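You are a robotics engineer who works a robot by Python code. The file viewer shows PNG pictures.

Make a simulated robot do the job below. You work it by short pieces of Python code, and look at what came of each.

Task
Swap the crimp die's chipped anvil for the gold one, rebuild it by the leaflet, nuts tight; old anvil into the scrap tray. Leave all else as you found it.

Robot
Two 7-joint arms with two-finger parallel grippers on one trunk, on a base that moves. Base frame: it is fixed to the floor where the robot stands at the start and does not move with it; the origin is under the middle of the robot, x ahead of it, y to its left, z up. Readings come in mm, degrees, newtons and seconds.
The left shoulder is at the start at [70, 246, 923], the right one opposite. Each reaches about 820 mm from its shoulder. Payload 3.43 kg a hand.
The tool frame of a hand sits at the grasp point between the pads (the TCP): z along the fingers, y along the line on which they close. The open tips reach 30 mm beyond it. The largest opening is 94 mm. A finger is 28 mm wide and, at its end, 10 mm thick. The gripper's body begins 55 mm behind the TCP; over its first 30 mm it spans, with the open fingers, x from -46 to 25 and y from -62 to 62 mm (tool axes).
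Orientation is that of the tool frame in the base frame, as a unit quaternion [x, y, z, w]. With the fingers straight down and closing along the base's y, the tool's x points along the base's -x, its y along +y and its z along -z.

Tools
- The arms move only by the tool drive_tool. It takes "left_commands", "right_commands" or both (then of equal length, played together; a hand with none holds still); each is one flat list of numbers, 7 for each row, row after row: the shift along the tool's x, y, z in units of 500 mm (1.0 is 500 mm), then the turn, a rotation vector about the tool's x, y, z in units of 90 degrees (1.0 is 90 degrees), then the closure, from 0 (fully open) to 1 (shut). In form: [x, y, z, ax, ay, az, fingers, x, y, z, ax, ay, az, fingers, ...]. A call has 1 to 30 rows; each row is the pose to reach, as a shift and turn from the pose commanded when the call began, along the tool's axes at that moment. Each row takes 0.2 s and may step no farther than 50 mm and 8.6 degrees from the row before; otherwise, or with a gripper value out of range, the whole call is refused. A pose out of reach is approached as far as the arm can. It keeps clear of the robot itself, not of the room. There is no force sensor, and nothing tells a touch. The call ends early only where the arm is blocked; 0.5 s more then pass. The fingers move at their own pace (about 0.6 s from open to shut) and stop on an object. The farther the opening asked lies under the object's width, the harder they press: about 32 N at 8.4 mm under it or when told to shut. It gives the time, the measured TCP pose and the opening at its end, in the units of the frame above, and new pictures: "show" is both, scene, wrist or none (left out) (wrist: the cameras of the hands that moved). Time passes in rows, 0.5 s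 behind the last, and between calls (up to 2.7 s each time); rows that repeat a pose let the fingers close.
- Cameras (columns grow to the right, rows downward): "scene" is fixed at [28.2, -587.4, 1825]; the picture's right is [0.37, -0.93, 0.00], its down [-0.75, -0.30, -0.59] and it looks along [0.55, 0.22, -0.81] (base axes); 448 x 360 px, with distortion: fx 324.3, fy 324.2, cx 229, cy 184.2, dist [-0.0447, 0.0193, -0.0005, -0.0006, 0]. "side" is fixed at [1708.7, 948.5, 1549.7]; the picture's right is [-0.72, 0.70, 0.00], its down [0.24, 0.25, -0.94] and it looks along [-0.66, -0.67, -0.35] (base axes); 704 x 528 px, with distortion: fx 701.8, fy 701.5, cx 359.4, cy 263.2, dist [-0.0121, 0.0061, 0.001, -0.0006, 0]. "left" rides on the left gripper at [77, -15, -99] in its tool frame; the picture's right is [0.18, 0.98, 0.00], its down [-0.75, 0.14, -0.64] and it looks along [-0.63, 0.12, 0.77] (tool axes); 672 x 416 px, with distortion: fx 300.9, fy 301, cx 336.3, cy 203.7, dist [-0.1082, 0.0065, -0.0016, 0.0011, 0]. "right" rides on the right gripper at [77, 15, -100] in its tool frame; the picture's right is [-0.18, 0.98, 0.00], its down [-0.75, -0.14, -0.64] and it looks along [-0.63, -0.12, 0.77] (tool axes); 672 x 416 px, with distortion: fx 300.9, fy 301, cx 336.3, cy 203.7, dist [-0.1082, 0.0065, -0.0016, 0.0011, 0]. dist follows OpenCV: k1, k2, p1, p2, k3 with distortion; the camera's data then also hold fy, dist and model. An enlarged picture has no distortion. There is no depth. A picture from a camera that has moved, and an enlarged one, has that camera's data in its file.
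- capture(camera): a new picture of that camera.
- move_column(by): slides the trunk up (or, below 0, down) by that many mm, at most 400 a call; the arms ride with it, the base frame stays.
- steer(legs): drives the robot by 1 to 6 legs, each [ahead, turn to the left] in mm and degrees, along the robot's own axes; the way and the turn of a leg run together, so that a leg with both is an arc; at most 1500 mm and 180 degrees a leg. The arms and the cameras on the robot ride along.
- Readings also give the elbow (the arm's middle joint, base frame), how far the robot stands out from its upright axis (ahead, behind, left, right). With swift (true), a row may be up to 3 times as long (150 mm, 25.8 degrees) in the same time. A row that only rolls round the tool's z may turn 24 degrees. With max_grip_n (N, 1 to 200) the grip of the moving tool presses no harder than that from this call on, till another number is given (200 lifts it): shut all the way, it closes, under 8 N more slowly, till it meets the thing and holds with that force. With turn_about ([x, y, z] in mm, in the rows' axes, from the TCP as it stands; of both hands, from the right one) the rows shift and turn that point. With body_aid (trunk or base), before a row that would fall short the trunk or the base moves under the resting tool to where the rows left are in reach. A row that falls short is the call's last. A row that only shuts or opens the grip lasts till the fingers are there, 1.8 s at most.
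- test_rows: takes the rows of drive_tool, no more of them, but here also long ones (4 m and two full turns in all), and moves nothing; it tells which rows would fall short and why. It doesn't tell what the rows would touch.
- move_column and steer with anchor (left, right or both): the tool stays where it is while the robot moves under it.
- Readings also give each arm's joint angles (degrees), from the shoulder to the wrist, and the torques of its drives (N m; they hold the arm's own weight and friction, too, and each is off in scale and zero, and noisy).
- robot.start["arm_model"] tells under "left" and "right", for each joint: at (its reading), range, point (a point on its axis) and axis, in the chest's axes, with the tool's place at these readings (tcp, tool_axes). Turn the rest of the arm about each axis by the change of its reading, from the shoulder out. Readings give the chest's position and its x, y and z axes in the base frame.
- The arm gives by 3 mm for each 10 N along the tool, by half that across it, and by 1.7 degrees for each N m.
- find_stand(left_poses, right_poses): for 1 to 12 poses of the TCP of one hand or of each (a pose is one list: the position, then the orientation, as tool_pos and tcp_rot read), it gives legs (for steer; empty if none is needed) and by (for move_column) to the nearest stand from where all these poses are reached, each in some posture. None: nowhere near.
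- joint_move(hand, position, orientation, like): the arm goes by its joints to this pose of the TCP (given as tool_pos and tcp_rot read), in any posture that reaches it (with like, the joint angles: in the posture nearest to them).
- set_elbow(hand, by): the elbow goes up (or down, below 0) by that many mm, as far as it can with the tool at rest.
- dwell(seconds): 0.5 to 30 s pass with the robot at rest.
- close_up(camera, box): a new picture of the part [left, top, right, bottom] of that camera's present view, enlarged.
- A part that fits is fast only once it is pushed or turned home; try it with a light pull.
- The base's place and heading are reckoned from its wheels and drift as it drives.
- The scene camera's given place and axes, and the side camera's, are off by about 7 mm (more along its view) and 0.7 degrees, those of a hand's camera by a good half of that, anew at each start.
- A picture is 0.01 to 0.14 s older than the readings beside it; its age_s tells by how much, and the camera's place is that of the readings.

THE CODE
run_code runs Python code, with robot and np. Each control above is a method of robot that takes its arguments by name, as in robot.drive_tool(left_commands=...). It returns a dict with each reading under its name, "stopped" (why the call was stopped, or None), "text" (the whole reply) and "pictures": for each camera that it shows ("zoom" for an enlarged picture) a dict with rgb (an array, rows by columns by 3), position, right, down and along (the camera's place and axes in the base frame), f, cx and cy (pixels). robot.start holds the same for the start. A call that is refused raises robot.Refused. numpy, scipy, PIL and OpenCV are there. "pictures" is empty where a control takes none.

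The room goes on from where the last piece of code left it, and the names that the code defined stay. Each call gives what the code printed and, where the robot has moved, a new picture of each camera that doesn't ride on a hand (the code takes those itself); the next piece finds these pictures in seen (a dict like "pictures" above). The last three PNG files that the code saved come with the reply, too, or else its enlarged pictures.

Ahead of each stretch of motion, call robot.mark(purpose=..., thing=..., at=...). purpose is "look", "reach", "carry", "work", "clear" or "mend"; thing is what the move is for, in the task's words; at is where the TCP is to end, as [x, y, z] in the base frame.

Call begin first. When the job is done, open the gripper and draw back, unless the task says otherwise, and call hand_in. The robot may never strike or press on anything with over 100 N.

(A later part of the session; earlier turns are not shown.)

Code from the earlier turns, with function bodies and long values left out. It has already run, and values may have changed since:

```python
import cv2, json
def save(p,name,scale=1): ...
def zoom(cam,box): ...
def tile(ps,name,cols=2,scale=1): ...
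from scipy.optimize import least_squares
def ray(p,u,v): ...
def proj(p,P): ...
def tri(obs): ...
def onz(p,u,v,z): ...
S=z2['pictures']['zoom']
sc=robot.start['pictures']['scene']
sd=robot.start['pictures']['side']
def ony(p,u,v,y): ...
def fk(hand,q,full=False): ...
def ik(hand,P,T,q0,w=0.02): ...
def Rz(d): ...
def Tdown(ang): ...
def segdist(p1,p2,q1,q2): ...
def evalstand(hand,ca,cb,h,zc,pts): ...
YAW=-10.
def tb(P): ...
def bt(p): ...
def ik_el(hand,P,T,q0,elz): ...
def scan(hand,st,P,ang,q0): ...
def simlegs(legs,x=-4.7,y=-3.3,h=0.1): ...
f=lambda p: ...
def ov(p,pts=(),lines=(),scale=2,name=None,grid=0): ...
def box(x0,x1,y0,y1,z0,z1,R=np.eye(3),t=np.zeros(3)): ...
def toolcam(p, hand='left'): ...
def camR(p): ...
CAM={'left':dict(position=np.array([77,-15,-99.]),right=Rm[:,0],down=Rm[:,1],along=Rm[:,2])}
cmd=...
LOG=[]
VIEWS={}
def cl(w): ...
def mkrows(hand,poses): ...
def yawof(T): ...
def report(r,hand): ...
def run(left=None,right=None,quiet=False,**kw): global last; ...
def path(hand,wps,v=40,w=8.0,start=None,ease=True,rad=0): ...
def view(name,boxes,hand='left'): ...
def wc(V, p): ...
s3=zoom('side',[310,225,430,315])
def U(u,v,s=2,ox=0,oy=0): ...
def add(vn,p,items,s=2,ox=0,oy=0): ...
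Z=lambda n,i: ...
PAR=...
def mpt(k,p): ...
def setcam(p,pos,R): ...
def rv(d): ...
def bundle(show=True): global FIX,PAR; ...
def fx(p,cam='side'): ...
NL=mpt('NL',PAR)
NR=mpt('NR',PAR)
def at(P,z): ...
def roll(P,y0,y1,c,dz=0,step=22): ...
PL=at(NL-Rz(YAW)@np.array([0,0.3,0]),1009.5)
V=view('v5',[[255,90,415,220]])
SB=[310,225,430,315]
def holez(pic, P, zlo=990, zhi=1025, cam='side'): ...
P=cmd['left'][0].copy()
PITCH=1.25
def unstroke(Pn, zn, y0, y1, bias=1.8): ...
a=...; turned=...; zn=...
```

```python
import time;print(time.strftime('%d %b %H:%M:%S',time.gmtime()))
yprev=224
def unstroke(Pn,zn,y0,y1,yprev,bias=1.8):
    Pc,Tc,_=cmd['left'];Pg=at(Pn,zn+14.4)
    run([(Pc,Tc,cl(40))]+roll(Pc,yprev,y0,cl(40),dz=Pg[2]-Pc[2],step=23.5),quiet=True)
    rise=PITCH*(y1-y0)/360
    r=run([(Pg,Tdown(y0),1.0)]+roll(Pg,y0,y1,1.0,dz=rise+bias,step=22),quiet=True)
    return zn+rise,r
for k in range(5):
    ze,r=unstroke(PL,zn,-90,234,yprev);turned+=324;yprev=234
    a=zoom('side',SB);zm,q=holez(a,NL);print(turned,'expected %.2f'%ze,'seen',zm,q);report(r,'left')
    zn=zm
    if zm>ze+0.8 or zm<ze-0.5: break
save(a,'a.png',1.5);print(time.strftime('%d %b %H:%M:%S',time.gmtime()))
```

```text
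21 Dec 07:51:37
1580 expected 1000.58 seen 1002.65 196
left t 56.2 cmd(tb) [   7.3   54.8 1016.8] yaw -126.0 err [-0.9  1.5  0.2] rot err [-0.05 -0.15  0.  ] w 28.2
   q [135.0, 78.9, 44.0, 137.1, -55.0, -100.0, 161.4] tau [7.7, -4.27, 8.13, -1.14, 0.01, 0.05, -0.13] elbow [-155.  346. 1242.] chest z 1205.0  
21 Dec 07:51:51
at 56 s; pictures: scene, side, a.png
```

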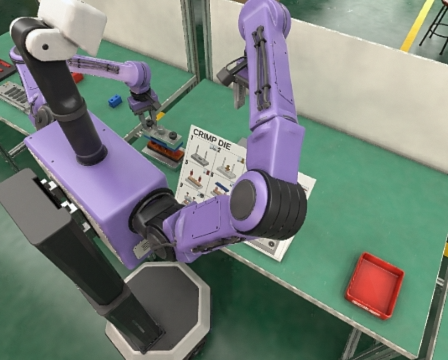

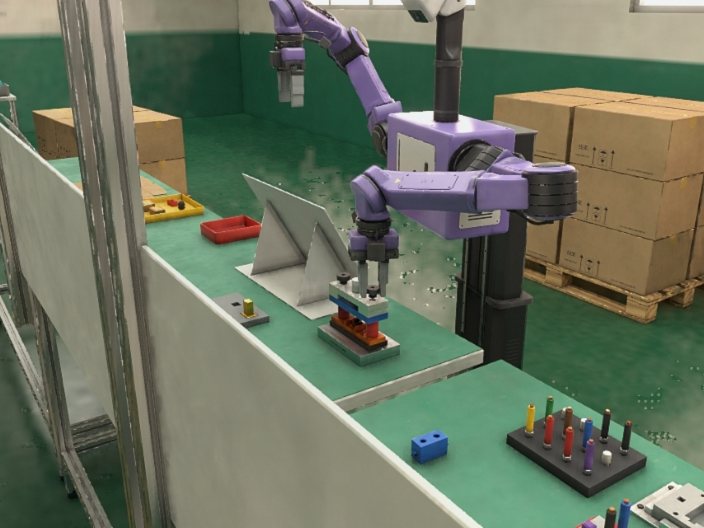

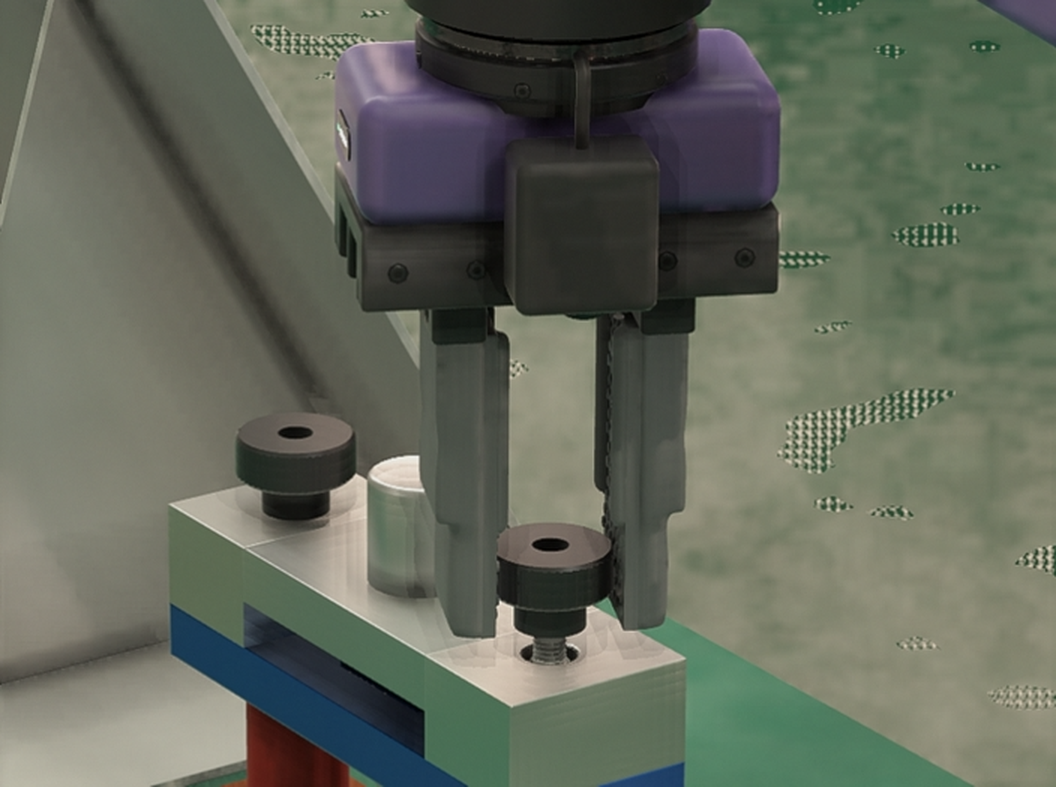

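```python
ZT=849.1
X,e=tri([(wc(VIEWS['v2'],Z('v2',3)),*U(1247,280,1.3,873,0)),(fx(sd),*U(649,415)),(fx(sc,'scene'),*U(574,374,3))]);print('leaflet corner',tb(X),e);LEAF=X
d=X-NR;print('dist',np.hypot(*d[:2]),'dir',np.degrees(np.arctan2(d[1],d[0])))
print('table edge',tb(onz(wc(VIEWS['v2'],VIEWS['v2']['full']),*U(382,303),ZT)),tb(onz(wc(VIEWS['v1'],VIEWS['v1']['full']),*U(1258,65),ZT)))
PARK={}
PARK['nutL']=bt((262,105,ZT+34.2-0.5))
robot.mark(purpose='carry',thing="crimp die's left nut",at=list(PARK['nutL']))
P=cmd['left'][0].copy();Q=PARK['nutL']
rows=path('left',[(P+[0,0,22],Tdown(234),1,10),(at(P,1050)+Rz(YAW)@np.array([20,4,0]),Tdown(228),1,25),(at(Q,985)-Rz(YAW)@np.array([80,15,0]),Tdown(185),1),(Q+[0,0,22],Tdown(160),1),(Q,Tdown(160),1,8)],rad=0.7)
run(rows)
V=view('p_nutL',[[255,90,415,220]]);tile([V['z'][0],Z('v5',0)],'a.png',2,1.3)
```

```text
leaflet corner [ -14.63 -165.44 1115.35] [1.3, 1.4, 0.5]
dist 112.5561117484998 dir -110.95864282235505
table edge [-200.4   165.58  849.1 ] [502.66 161.62 849.1 ]
left t 59.9 cmd(tb) [262.  105.  882.8] yaw 160.0 err [-1.7  0.6  3.5] rot err [-0.06 -0.34 -0.28] w 28.2
   q [93.6, 45.9, 60.5, 66.4, -54.1, -78.3, 40.9] tau [13.11, -0.49, 6.49, -1.45, 0.24, 0.25, -0.2] elbow [ -25.  230. 1201.] chest z 1203.4
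at 60 s; pictures: scene, side, a.png
```

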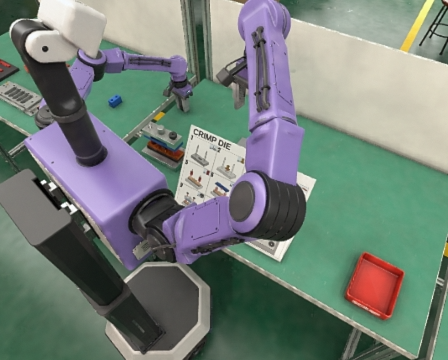

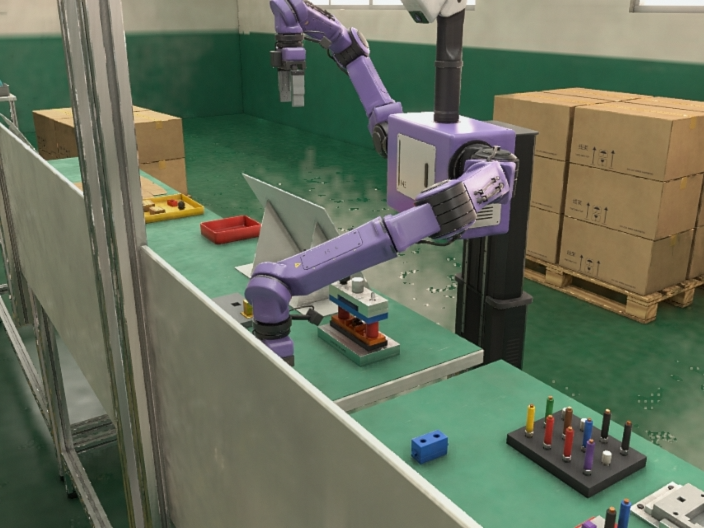

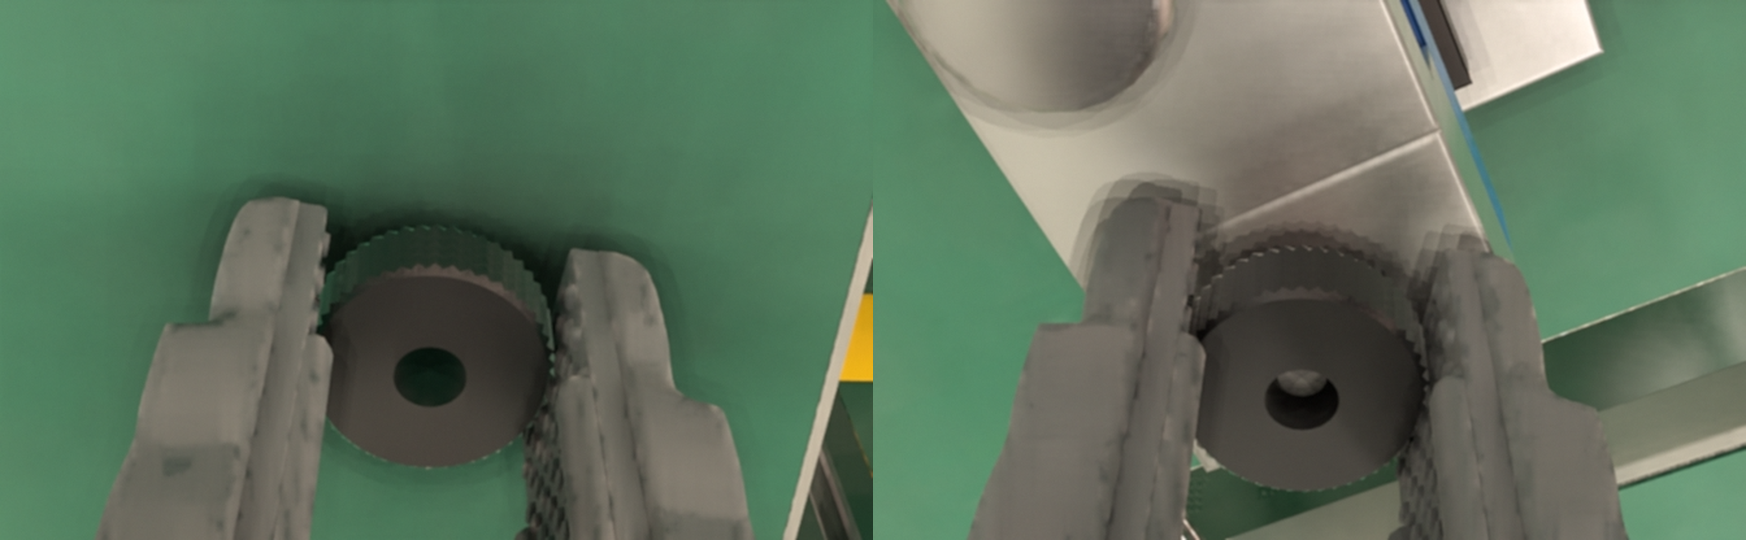

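```python
from scipy.ndimage import map_coordinates as mc, gaussian_filter as gf
def edgefit(pic,model,x0,rng_=(6,4,3),sig=1.0,prior=None,draw=None,pol=0,mask=None,scale=2):
    """model(x)-> (N,3) points, (N,3) tangents. moves x so that the points lie on the picture's edges"""
    img=gf(np.asarray(pic['rgb']).astype(np.float32),(sig,sig,0));H,W=img.shape[:2];x=np.array(x0,float)
    for R_ in rng_:
        P,Tn=model(x);uv=proj(pic,P);t=proj(pic,P+0.05*Tn)-uv;t/=np.linalg.norm(t,axis=1)[:,None]+1e-12;n=np.stack([-t[:,1],t[:,0]],1)
        s=np.arange(-R_,R_+.01,0.25);Q=uv[:,None]+s[None,:,None]*n[:,None]
        smp=lambda Q:np.stack([mc(img[...,c],[Q[...,1],Q[...,0]],order=1,mode='nearest') for c in range(3)],-1)
        g=sum(smp(Q+n[:,None]*.75+t[:,None]*o)-smp(Q-n[:,None]*.75+t[:,None]*o) for o in (-1.5,0,1.5))/3
        m=np.linalg.norm(g,axis=2) if pol==0 else np.maximum(pol*g.sum(2),0)
        k=m.argmax(1);st_=m.max(1);ok=(k>0)&(k<len(s)-1)&(st_>3)&(uv[:,0]>2)&(uv[:,0]<W-3)&(uv[:,1]>2)&(uv[:,1]<H-3)
        if mask is not None: ok&=mask(P,uv)
        tg=uv+s[k][:,None]*n
        def f(y):
            r=((proj(pic,model(y)[0])-tg)*n).sum(1)[ok]
            return r if prior is None else np.r_[r,(y-np.array(x0))/np.array(prior)]
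        sol=least_squares(f,x,loss='cauchy',f_scale=0.7);x=sol.x
    rr=sol.fun[:ok.sum()]
    if draw is not None:
        im=ov(pic,scale=scale)['rgb']
        for q in proj(pic,model(x)[0])[ok]: cv2.circle(im,(int((q[0]+.5)*scale*16-8),int((q[1]+.5)*scale*16-8)),24,(255,0,255),-1,cv2.LINE_AA,4)
        draw.append({'rgb':im})
    return x,(int(ok.sum()),int((np.abs(rr)<1).sum()),round(float(np.median(np.abs(rr))),2))
def circ(c,r,n=48,a0=0,a1=360,R=np.eye(3)):
    th=np.radians(np.linspace(a0,a1,n,endpoint=False));return np.array(c)+r*np.stack([np.cos(th),np.sin(th),0*th],1)@R.T,np.stack([-np.sin(th),np.cos(th),0*th],1)@R.T
def cat(*ms): return np.concatenate([m[0] for m in ms]),np.concatenate([m[1] for m in ms])
def onplane(p,u,v,z): return onz(p,u,v,z)
dr=[]
for n,uv in (('v4',(329,308)),('v5',(329,308)),('p_nutL',(331,290))):
    p=toolcam(Z(n,0));c=onz(p,*uv,14.4)
    x,q=edgefit(p,lambda x:circ([x[0],x[1],14.4],x[2]),[c[0],c[1],4.3]);print(n,'hole at z=14.4',x,q)
    x,q=edgefit(p,lambda y:circ([y[0],y[1],14.4],y[2],60,120,240),[x[0],x[1],14.6],prior=[.02,.02,5],draw=dr);print('   rim',x,q)
tile(dr[1:],'a.png',1)
```

```text
v4 hole at z=14.4 [-0.61  0.04  4.34] (46, 37, 0.29)
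   rim [-0.6   0.04 14.04] (60, 56, 0.25)
v5 hole at z=14.4 [-0.57  0.06  4.34] (48, 48, 0.2)
   rim [-0.57  0.06 14.19] (60, 51, 0.49)
p_nutL hole at z=14.4 [ 2.7  -0.37  4.2 ] (48, 48, 0.03)
   rim [ 2.7  -0.37 13.46] (60, 55, 0.25)
at 60 s; pictures: a.png
```

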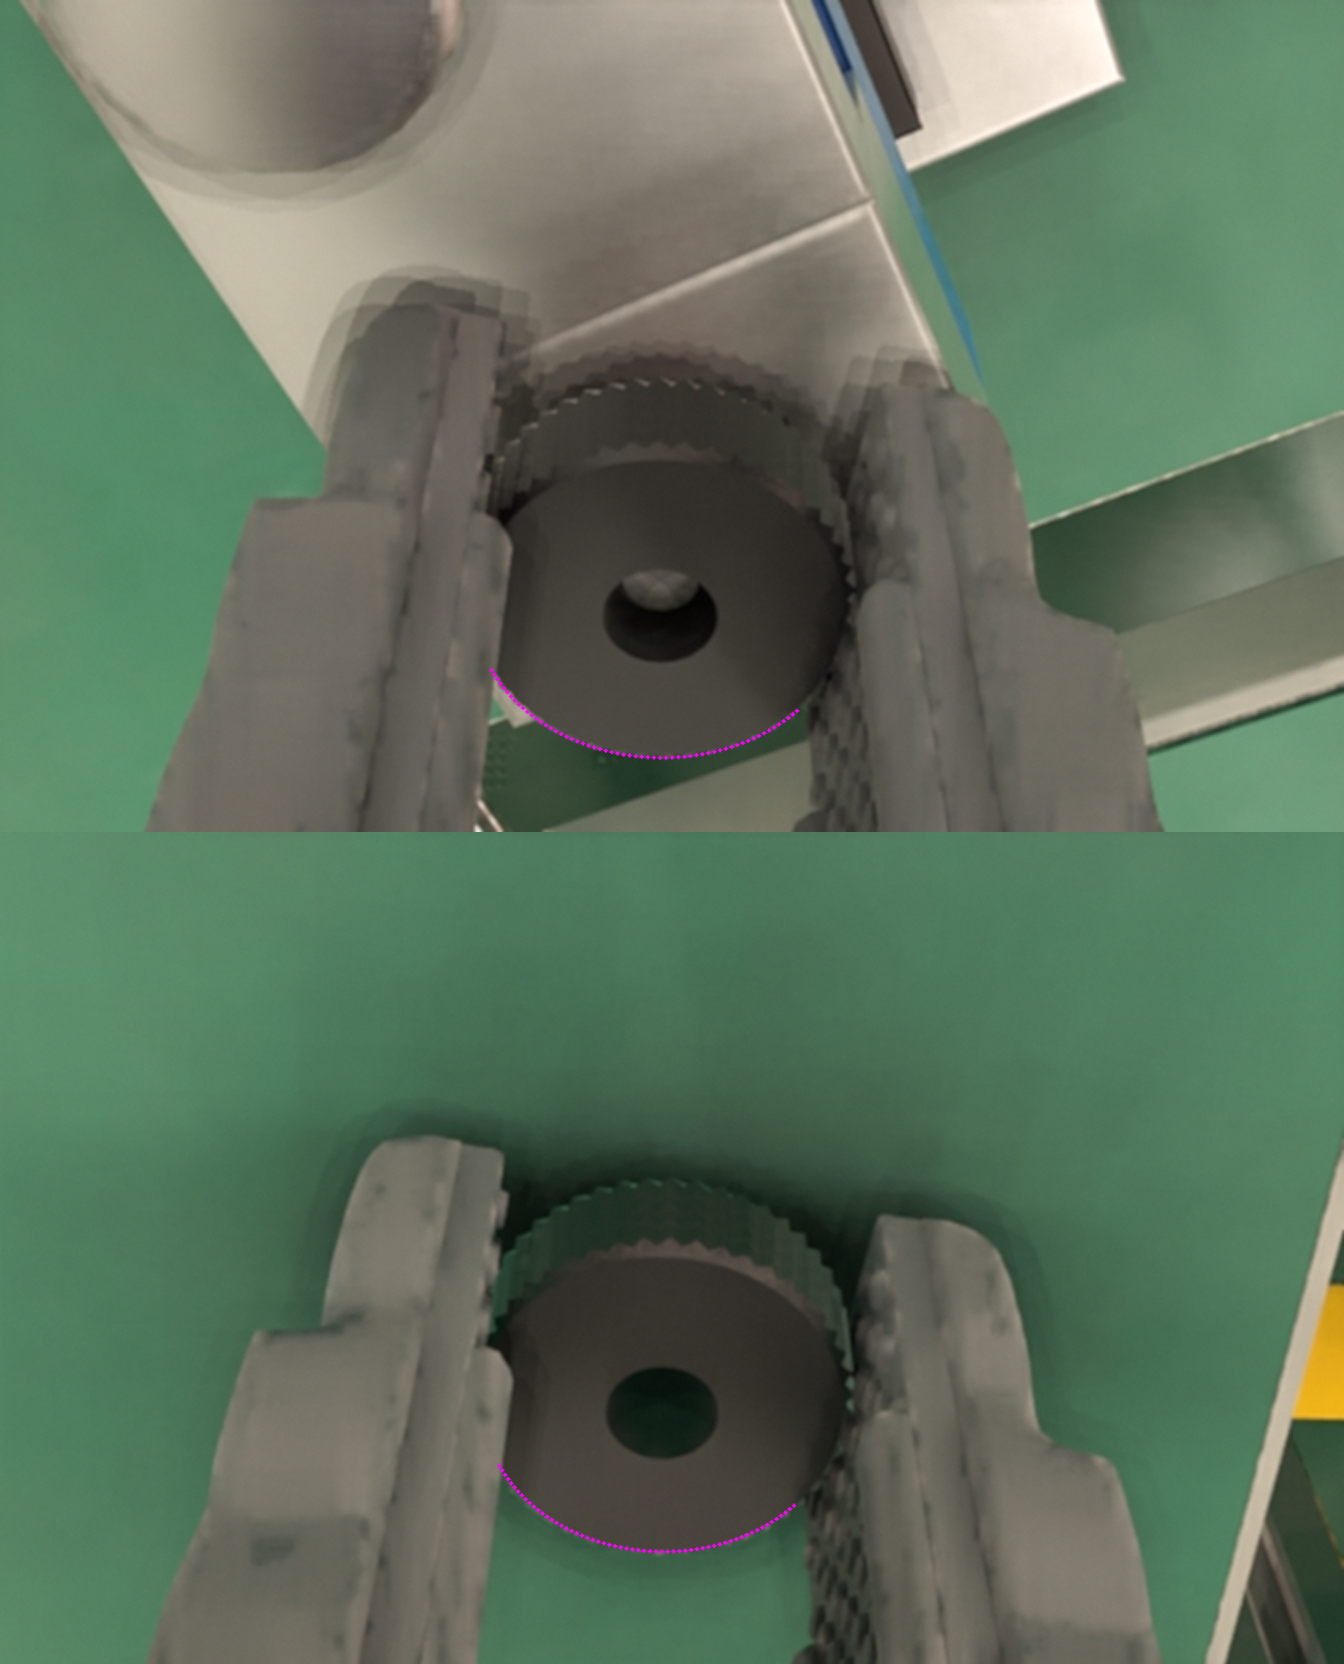

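```python
a=zoom('side',[300,260,420,380])
d=np.abs(a['rgb'].astype(int)-S['rgb'].astype(int)).clip(0,80)*3
tile([a,{'rgb':d}],'a.png',2,1.3)
b=zoom('side',[345,275,400,315]);print(b['f'],a['f']);save(b,'b.png',1.5)
for h,P,T,r in LOG[-4:]: print(r['t'],tb(P),r['left_tool_pos'],P,r['left_joint torques'])
```

```text
8986.7 3066.4
48.2 [   7.3    54.83 1015.64] [757.2, 17.0, 1014.6] [ 757.71   15.73 1015.64] [9.07, -4.47, 8.55, -1.58, -0.05, -0.32, -0.17]
52.1 [   7.3    54.83 1013.85] [756.0, 17.8, 1014.7] [ 757.71   15.73 1013.85] [6.94, -2.05, 7.64, -0.75, -0.04, 0.16, -0.23]
56.2 [   7.3    54.83 1016.77] [757.1, 17.4, 1017.0] [ 757.71   15.73 1016.77] [7.7, -4.27, 8.13, -1.14, 0.01, 0.05, -0.13]
59.9 [262.  105.  882.8] [1015.7, 21.8, 886.3] [1017.25   20.91  882.8 ] [13.11, -0.49, 6.49, -1.45, 0.24, 0.25, -0.2]
at 60 s; pictures: a.png, b.png
```

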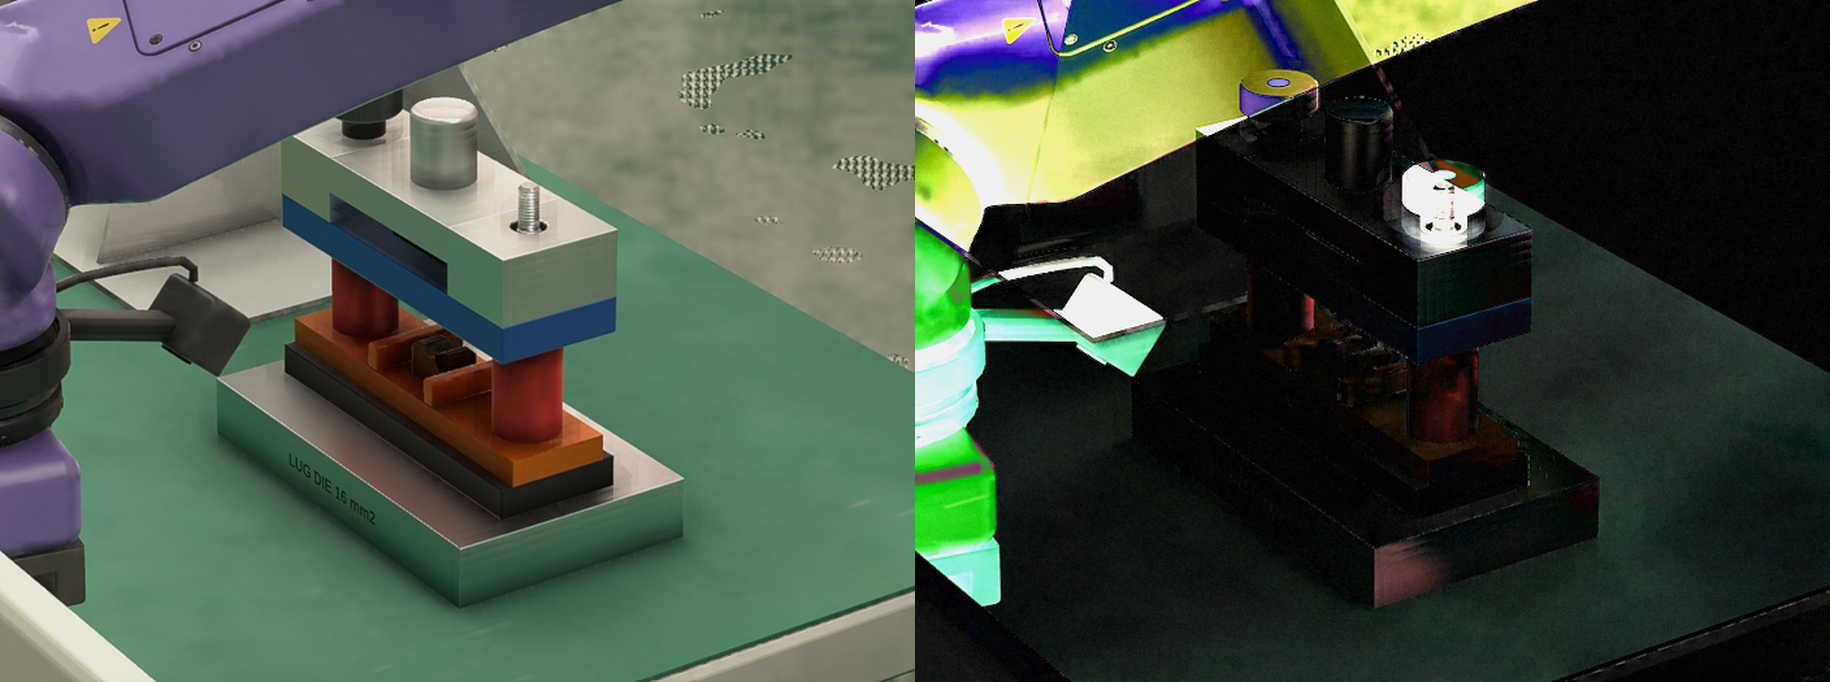

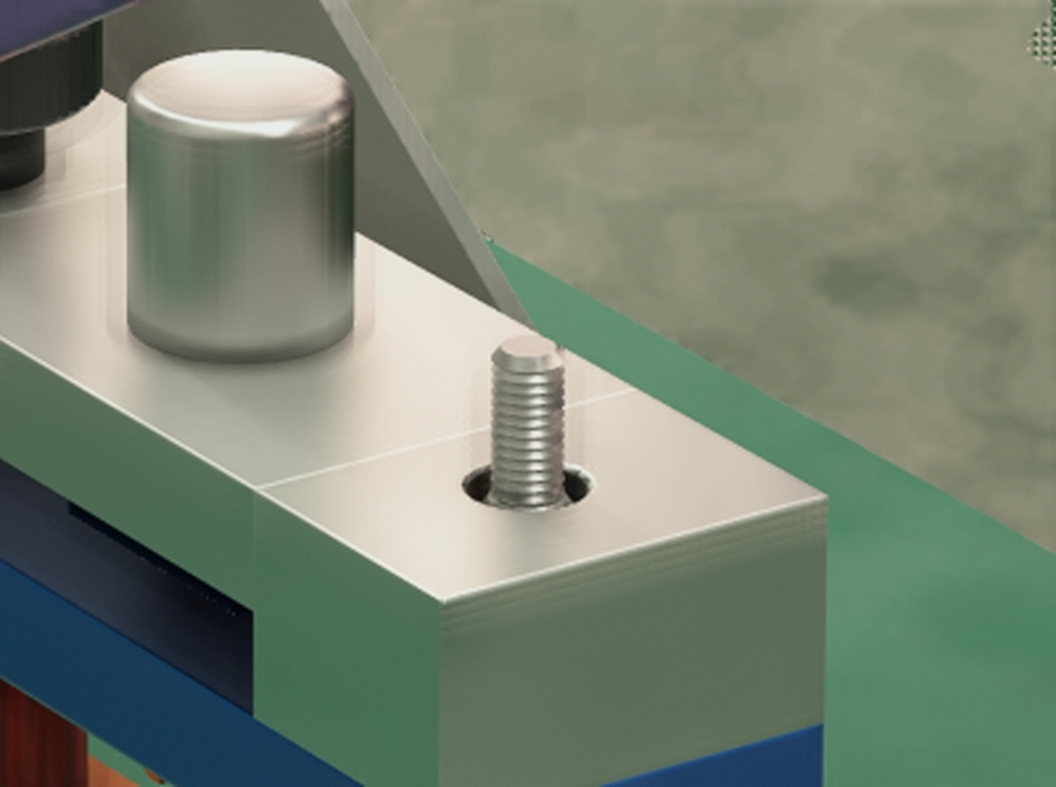

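```python
def ypath(hand,wps,y0,**kw):
    """as path, fingers down, with unwrapped yaws: wps (P,yaw,c[,v])"""
    v=kw.get('v',40);w=kw.get('w',8.);rad=kw.get('rad',0.7)
    P,T,c=cmd[hand];pts=[np.r_[P,y0,c]];cost=[0.]
    for wp in wps:
        q=np.r_[wp[0],wp[1],wp[2]];vv=wp[3] if len(wp)>3 else v
        cost.append(cost[-1]+max(np.linalg.norm(q[:3]-pts[-1][:3])/vv,abs(q[3]-pts[-1][3])/w,1e-3));pts.append(q)
    pts=np.array(pts);cost=np.array(cost);tot=cost[-1];n=max(1,int(np.ceil(tot+(1.0 if tot>2 else 0))))
    st_=np.ones(n)
    if n>3: st_[0]=st_[-1]=0.5
    s=np.cumsum(st_);s=s/s[-1]*tot
    f=lambda t:np.array([np.interp(t,cost,pts[:,k]) for k in range(5)]);out=[]
    for t in s:
        h=max(0,min(rad,t,tot-t));q=np.mean([f(u) for u in np.linspace(t-h,t+h,9)],0)
        out.append((q[:3],Tdown(q[3]),float(np.clip(f(t)[4],0,1))))
    return out
def W(a,b,z): return bt((a,b,z))
P=cmd['left'][0].copy();PARK['nutL']=at(P,ZT+34.4)
PR=at(NR,1009.5)
robot.mark(purpose='clear',thing="crimp die's left nut",at=list(P+[0,0,45]))
run([(P+[0,0,3],Tdown(160),1.0),(P+[0,0,3],Tdown(160),cl(44))],quiet=True)
V=view('p_nutL2',[[255,90,415,220]])
p=toolcam(V['z'][0]);x,q=edgefit(p,lambda x:circ([x[0],x[1],16.7],x[2]),[0,0,4.3],rng_=(15,6,3));print('parked nut in tool',x,q)
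robot.mark(purpose='reach',thing="crimp die's right nut",at=list(PR))
wps=[(P+[0,0,42],160,cl(44),25),(W(110,10,1052),20,cl(44)),(at(PR,1046),-90,cl(42))]
try: run(ypath('left',wps,160,w=18))
except robot.Refused as e:
    print('refused',e);run(ypath('left',wps,160,w=8))
V=view('v6',[[255,75,415,190]]);tile([VIEWS['p_nutL2']['z'][0],V['z'][0]],'a.png',2,1.3)
p=toolcam(V['z'][0]);x,q=edgefit(p,lambda x:circ([x[0],x[1],1046-995.1],x[2]),[0,0,4.3],rng_=(12,6,3));print('nut in tool',x,q)
```

```text
parked nut in tool [0.33 0.35 4.32] (48, 48, 0.02)
refused row 3 steps farther than a row can; nothing moved
left t 67.2 cmd(tb) [  32.9  -38.5 1047.5] yaw -62.2 err [-1.9  0.9 -0. ] rot err [ 0.2  -0.12  0.06] w 43.4
   q [96.7, 59.6, 88.4, 126.5, -48.4, -111.7, -116.9] tau [10.12, -0.12, 8.61, -0.84, 0.01, 0.18, -0.24] elbow [ -64.  287. 1228.] chest z 1207.2  
left t 68.6 cmd(tb) [   6.8  -54.9 1046. ] yaw -90.0 err [-2.6  2.   0.3] rot err [ 0.16 -0.32 -0.  ] w 42.4
   q [95.4, 57.6, 91.1, 130.3, -47.2, -113.1, -138.1] tau [10.39, 0.68, 8.23, -1.27, -0.05, 0.17, -0.2] elbow [ -55.  278. 1214.] chest z 1200.5  
nut in tool [ 0.23 -0.13  4.35] (45, 42, 0.24)
at 69 s; pictures: scene, side, a.png
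```

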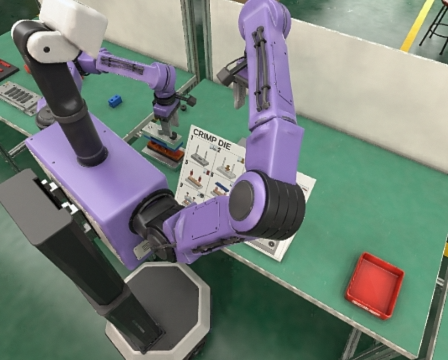

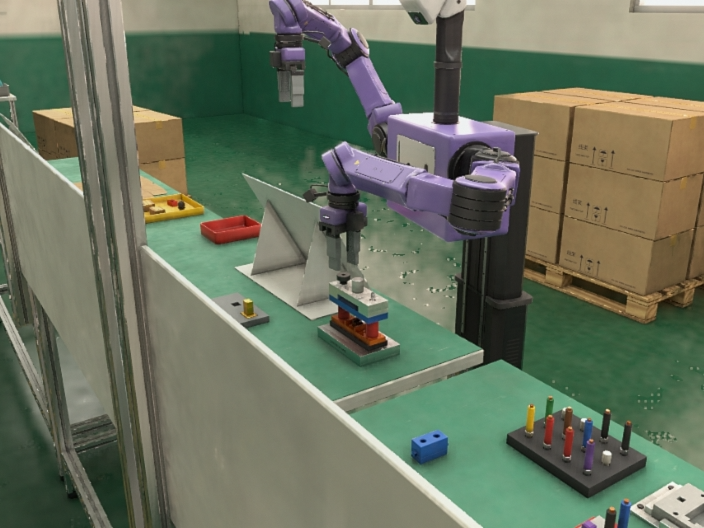

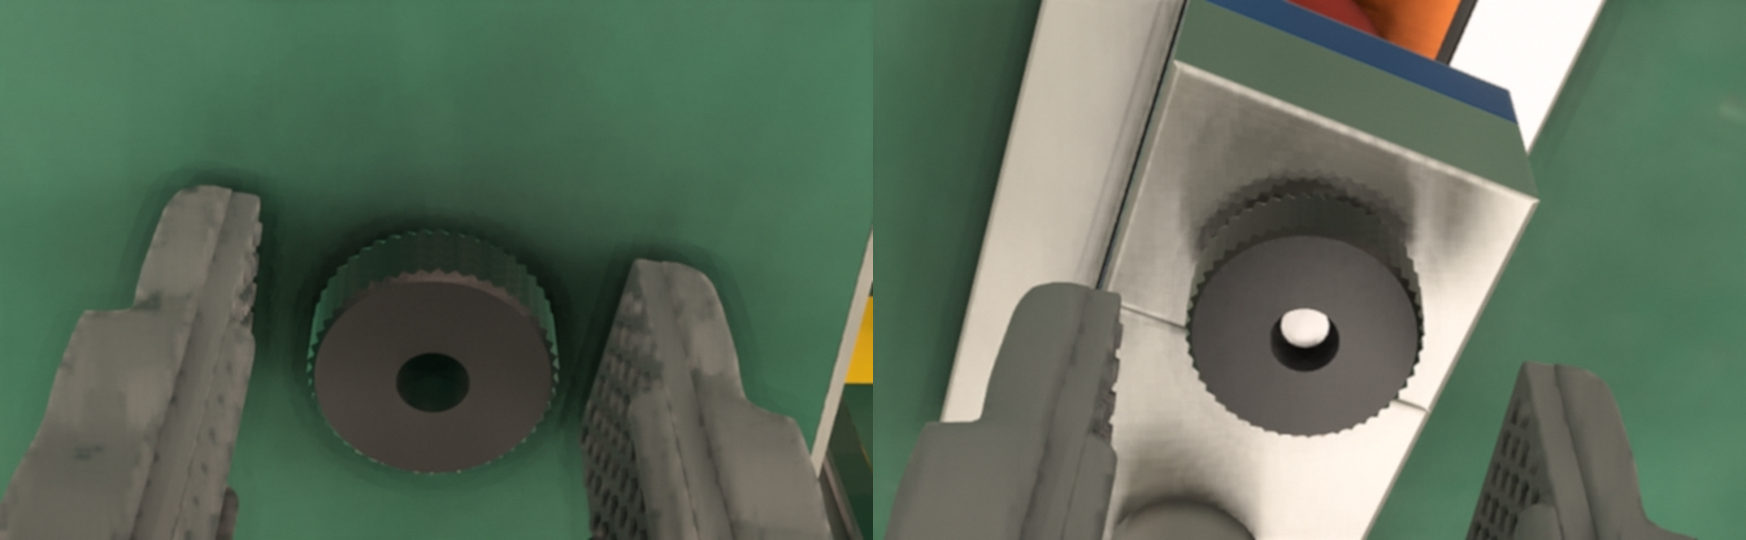

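```python
PR=at(NR+Tdown(-90)@np.array([0.1,-0.1,0]),1009.5)
run(path('left',[(PR,Tdown(-90),cl(42))],v=15),quiet=True)
robot.mark(purpose='work',thing="crimp die's right nut",at=list(PR))
rows=[(PR,Tdown(-90),1.0)]+roll(PR,-90,-70,1.0,step=7)+roll(PR,-70,205,1.0,dz=1.0,step=20)
run(rows);turned=295;yprev=205
a=zoom('side',SB);zn,q=holez(a,NR);print(zn,q)
tile([zoom('side',[230,140,390,300]),zoom('scene',[130,70,230,170])],'a.png',2,1.3)
```

```text
left t 74.4 cmd(tb) [   6.9  -55.  1010.5] yaw -155.0 err [-1.8  1.1 -1.2] rot err [-0.11 -0.02 -0.04] w 28.3
   q [128.4, 49.1, 50.5, 130.4, -53.2, -80.8, 140.0] tau [10.67, -1.12, 7.13, -2.39, 0.01, 0.27, -0.17] elbow [ -67.  254. 1318.] chest z 1202.4  
996.35 156
at 74 s; pictures: scene, side, a.png
```

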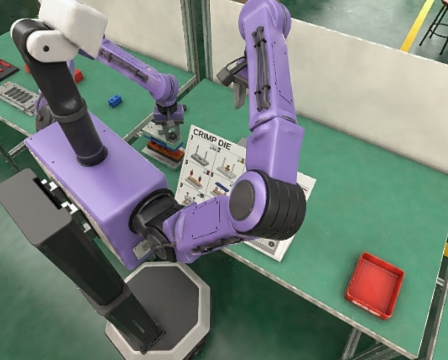

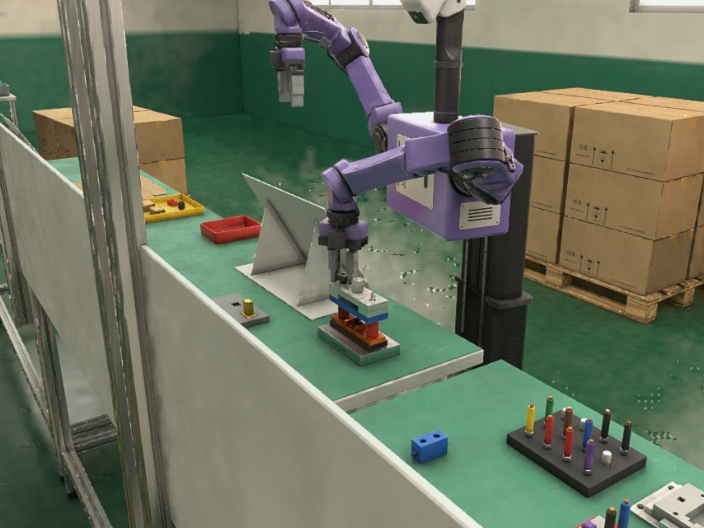

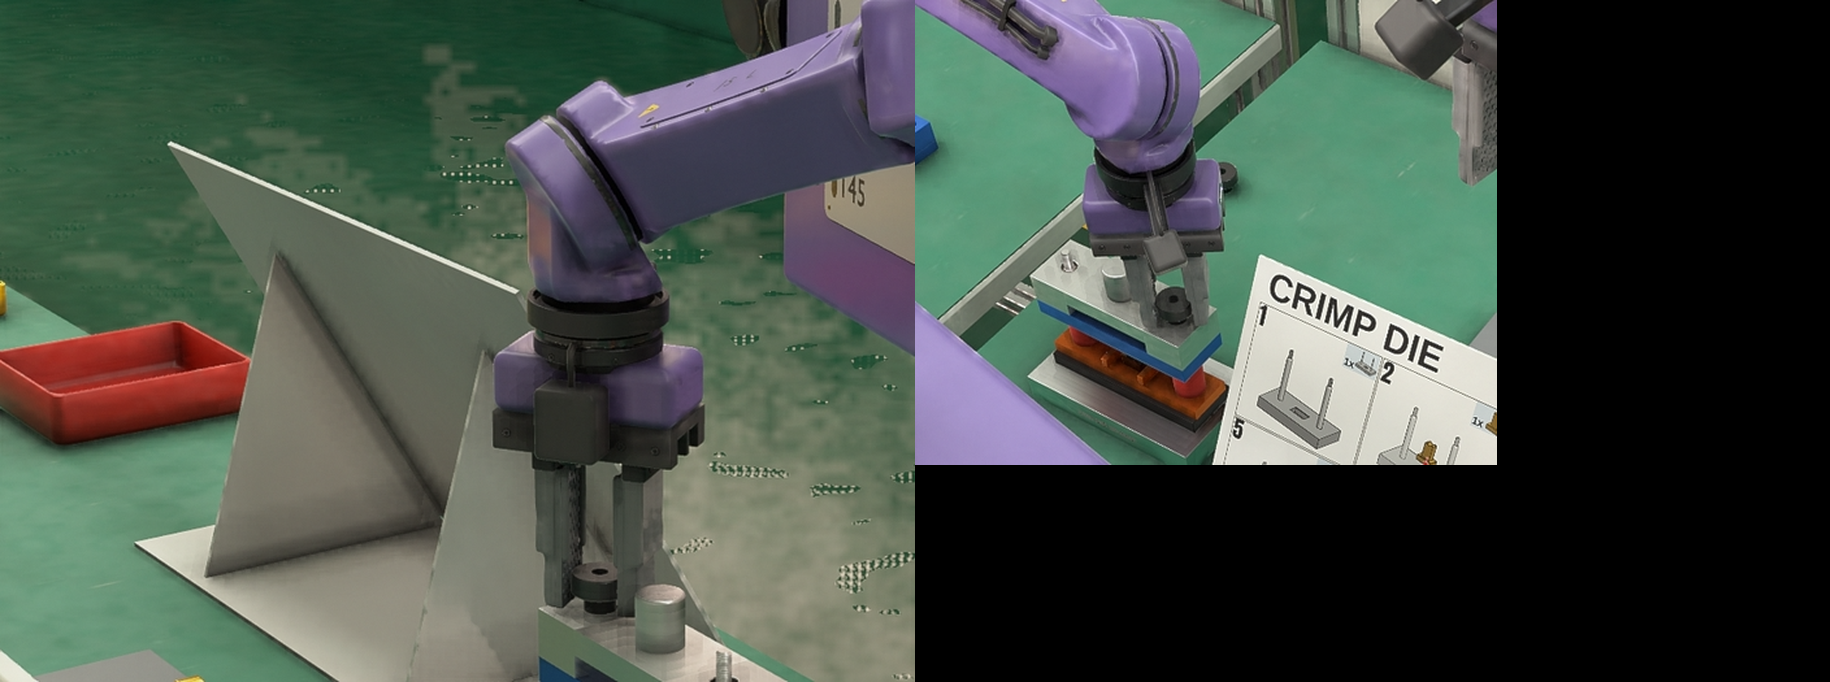

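```python
zn-=0.25
for k in range(5):
    ze,r=unstroke(PR,zn,-90,208,yprev,bias=0 if k<2 else 1.8);turned+=298;yprev=208
    a=zoom('side',SB);zm,q=holez(a,NR);zm-=0.25;print(turned,'expected %.2f'%ze,'seen',zm,q);report(r,'left')
    zn=zm
    if zm>ze+0.8 or zm<ze-0.5: break
def nut_in_hand(name=None,z0=14.4):
    V=view(name or 'tmp',[[255,90,415,220]]);p=toolcam(V['z'][0])
    x,q=edgefit(p,lambda x:circ([x[0],x[1],z0],x[2]),[0,0,4.3],rng_=(20,8,4,3))
    c=CAM['left']['position'];k=4.34/x[2];return c+(np.array([x[0],x[1],z0])-c)*k,x,q
print(nut_in_hand())
save(a,'a.png',1.5)
```

```text
593 expected 997.13 seen 997.15 166
left t 82.0 cmd(tb) [   6.9  -55.  1011.5] yaw -152.0 err [-1.3  0.9  0.3] rot err [0.   0.   0.02] w 28.3
   q [128.2, 49.2, 50.7, 130.4, -53.1, -81.1, 143.2] tau [10.54, -0.94, 6.99, -2.37, -0.07, 0.18, -0.13] elbow [ -66.  255. 1318.] chest z 1204.6  
891 expected 998.18 seen 998.2 164
left t 89.6 cmd(tb) [   6.9  -55.  1012.6] yaw -152.0 err [-1.   1.8  0.1] rot err [-0.03  0.11 -0.23] w 28.4
   q [128.8, 49.2, 50.6, 130.3, -52.4, -81.3, 142.7] tau [10.54, -1.29, 7.09, -2.04, 0.0, 0.26, -0.15] elbow [ -65.  252. 1321.] chest z 1200.7  
1189 expected 999.23 seen 999.25 170
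left t 97.2 cmd(tb) [   6.9  -55.  1015.4] yaw -152.0 err [-2.6  0.2 -1.6] rot err [-0.22 -0.06 -0.12] w 28.4
   q [129.1, 49.1, 50.3, 130.6, -52.8, -80.8, 142.9] tau [12.7, -0.83, 8.63, -3.04, -0.15, 0.1, -0.14] elbow [ -70.  253. 1319.] chest z 1205.1  
1487 expected 1000.28 seen 1001.0 166
left t 104.8 cmd(tb) [   6.9  -55.  1016.5] yaw -152.0 err [-2.   1.  -0.9] rot err [-0.08 -0.14  0.02] w 28.5
   q [128.6, 49.3, 51.2, 130.5, -52.5, -81.8, 143.6] tau [10.52, -1.25, 8.08, -1.52, 0.36, 0.54, -0.19] elbow [ -67.  252. 1319.] chest z 1205.4  
1785 expected 1002.03 seen 1002.5 174
left t 112.4 cmd(tb) [   6.9  -55.  1018.2] yaw -152.0 err [-0.4  2.5  0.3] rot err [ 0.25 -0.06  0.02] w 28.8
   q [129.6, 49.0, 50.8, 130.3, -51.2, -82.1, 143.1] tau [11.0, -1.28, 7.43, -2.33, -0.07, 0.16, -0.13] elbow [ -68.  252. 1318.] chest z 1203.0  
(array([-0.48,  0.09, 15.38]), array([ 0.24, -0.03,  4.3 ]), (48, 48, 0.01))
at 112 s; pictures: scene, side, a.png
```

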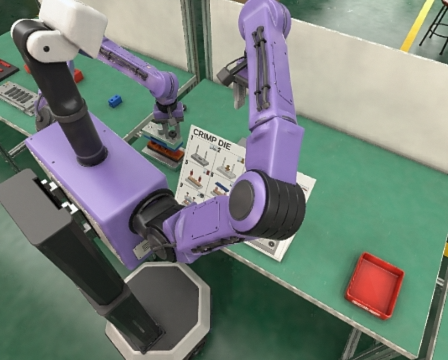

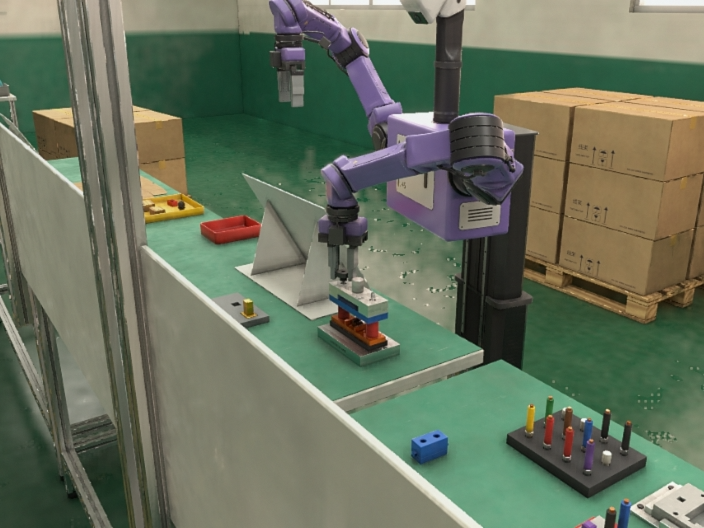

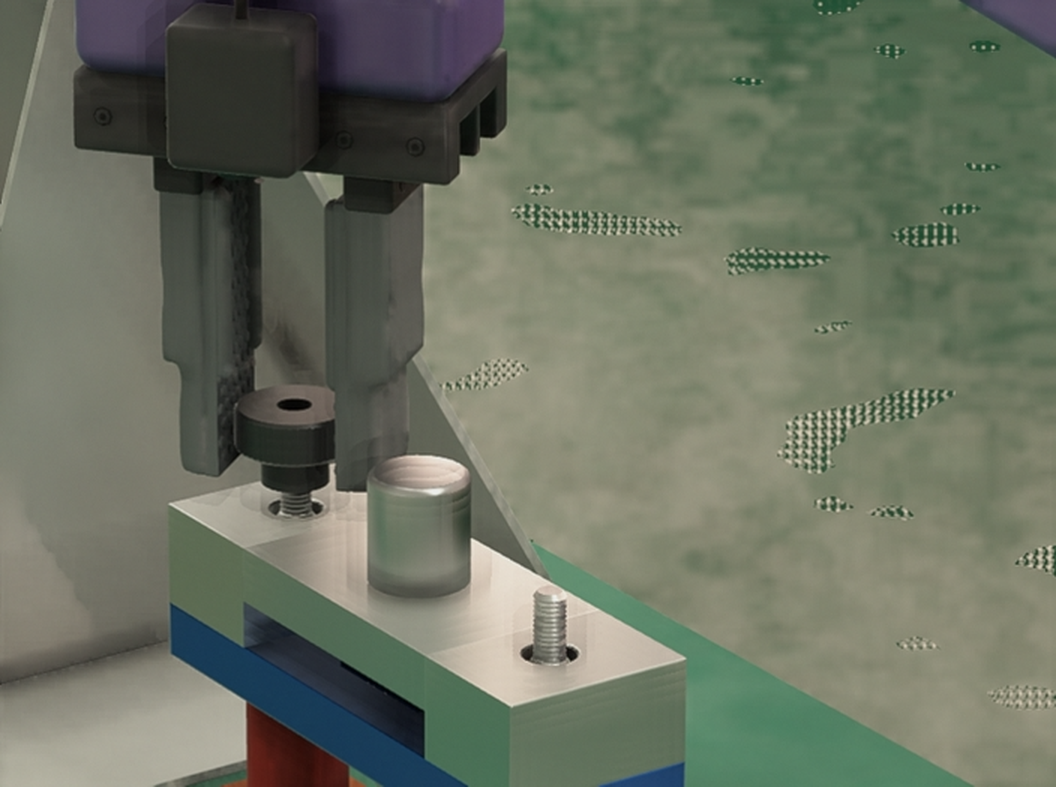

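```python
PARK['nutR']=W(262,45,ZT+34.4)
robot.mark(purpose='carry',thing="crimp die's right nut",at=list(PARK['nutR']))
P=cmd['left'][0].copy()
run(ypath('left',[(P+[0,0,14],208,1,3),(P+[0,0,32],208,1,10)],208))
h,x,q=nut_in_hand();print(h,x,q)
```

```text
left t 114.5 cmd(tb) [   6.9  -55.  1050.2] yaw -152.0 err [-1.7  1.2 -0.1] rot err [ 0.25 -0.06 -0.09] w 28.8
   q [134.5, 49.0, 51.8, 129.9, -44.5, -85.4, 142.6] tau [10.54, -0.65, 7.09, -3.32, 0.02, 0.01, -0.25] elbow [ -80.  253. 1334.] chest z 1203.0  
[-0.4   0.07 15.28] [ 0.24 -0.03  4.31] (48, 48, 0.01)
at 115 s; pictures: scene, side, 135_zoom.png
```

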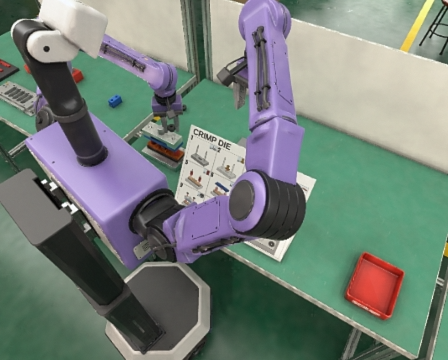

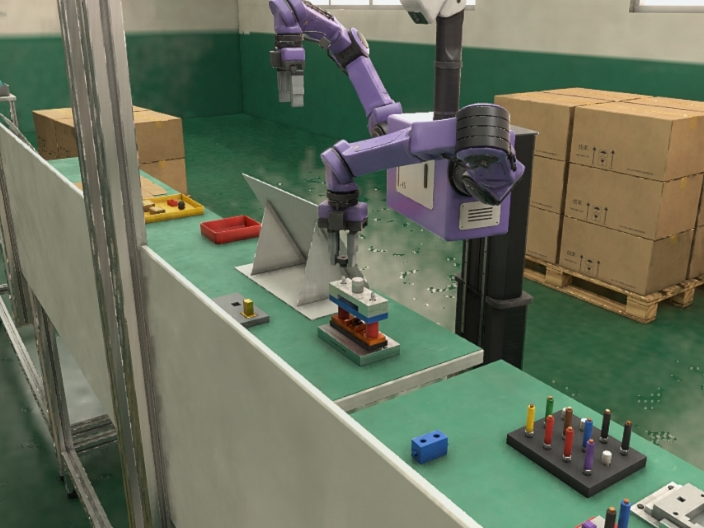

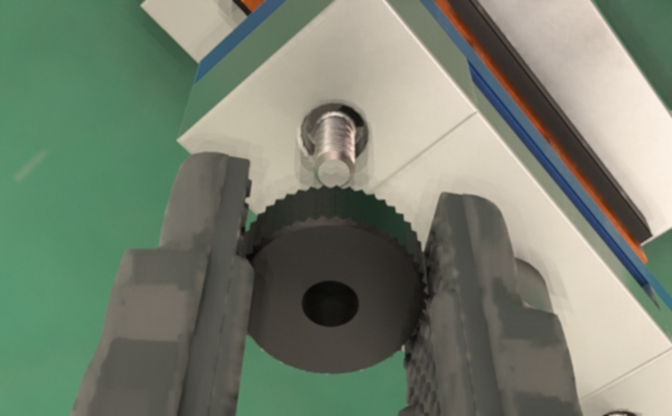

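```python
Q=W(262,45,ZT+20+15.3-0.4);PARK['nutR']=at(Q,ZT+34.4)
rows=ypath('left',[(W(70,-35,1050),180,1),(W(235,36,930),100,1),(Q+[0,0,15],90,1),(Q,90,1,6)],208)
run(rows)
robot.mark(purpose='clear',thing="crimp die's right nut",at=list(Q+[0,0,45]))
run([(Q,Tdown(90),cl(44))],quiet=True)
h,x,q=nut_in_hand('p_nutR',15.0);print(h,x,q);PARK['nutR']=at(Q+Tdown(90)@np.array([x[0],x[1],0]),ZT+34.4)
DY=80+PAR['dyaw'];DC=(NL+NR)/2
def dp(a,b,z): return at(DC+Rz(DY-90)@np.array([a,b,0]),z)
G_top=dp(0,0,988)
robot.mark(purpose='reach',thing="crimp die's top plate",at=list(G_top))
run(ypath('left',[(Q+[0,0,40],90,cl(44),25),(W(90,15,1052),DY,cl(66)),(dp(0,0,1042),DY,cl(66))],90))
V=view('v7',[[220,0,460,150],[240,110,440,280]]);tile(V['z'],'a.png',1,2)
```

```text
left t 118.8 cmd(tb) [262.  45. 884.] yaw 90.0 err [-1.4  0.1  0.2] rot err [ 0.32 -0.16  0.16] w 28.8
   q [88.1, 41.1, 70.5, 66.2, -58.9, -83.6, -19.7] tau [16.68, 1.17, 8.03, -1.84, -0.1, 0.2, -0.22] elbow [ -14.  206. 1184.] chest z 1201.2  
[-1.1   0.22 15.35] [-0.84  0.18  4.33] (48, 48, 0.01)
left t 122.2 cmd(tb) [   7.     0.1 1042. ] yaw 79.7 err [-2.9  1.8 -1. ] rot err [-0.25 -0.06 -0.02] w 65.9
   q [114.6, 69.1, 70.0, 134.9, -49.2, -103.9, 18.2] tau [9.43, -0.72, 7.49, -1.57, 0.01, -0.02, -0.19] elbow [-106.  322. 1249.] chest z 1204.6
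at 122 s; pictures: scene, side, a.png
```

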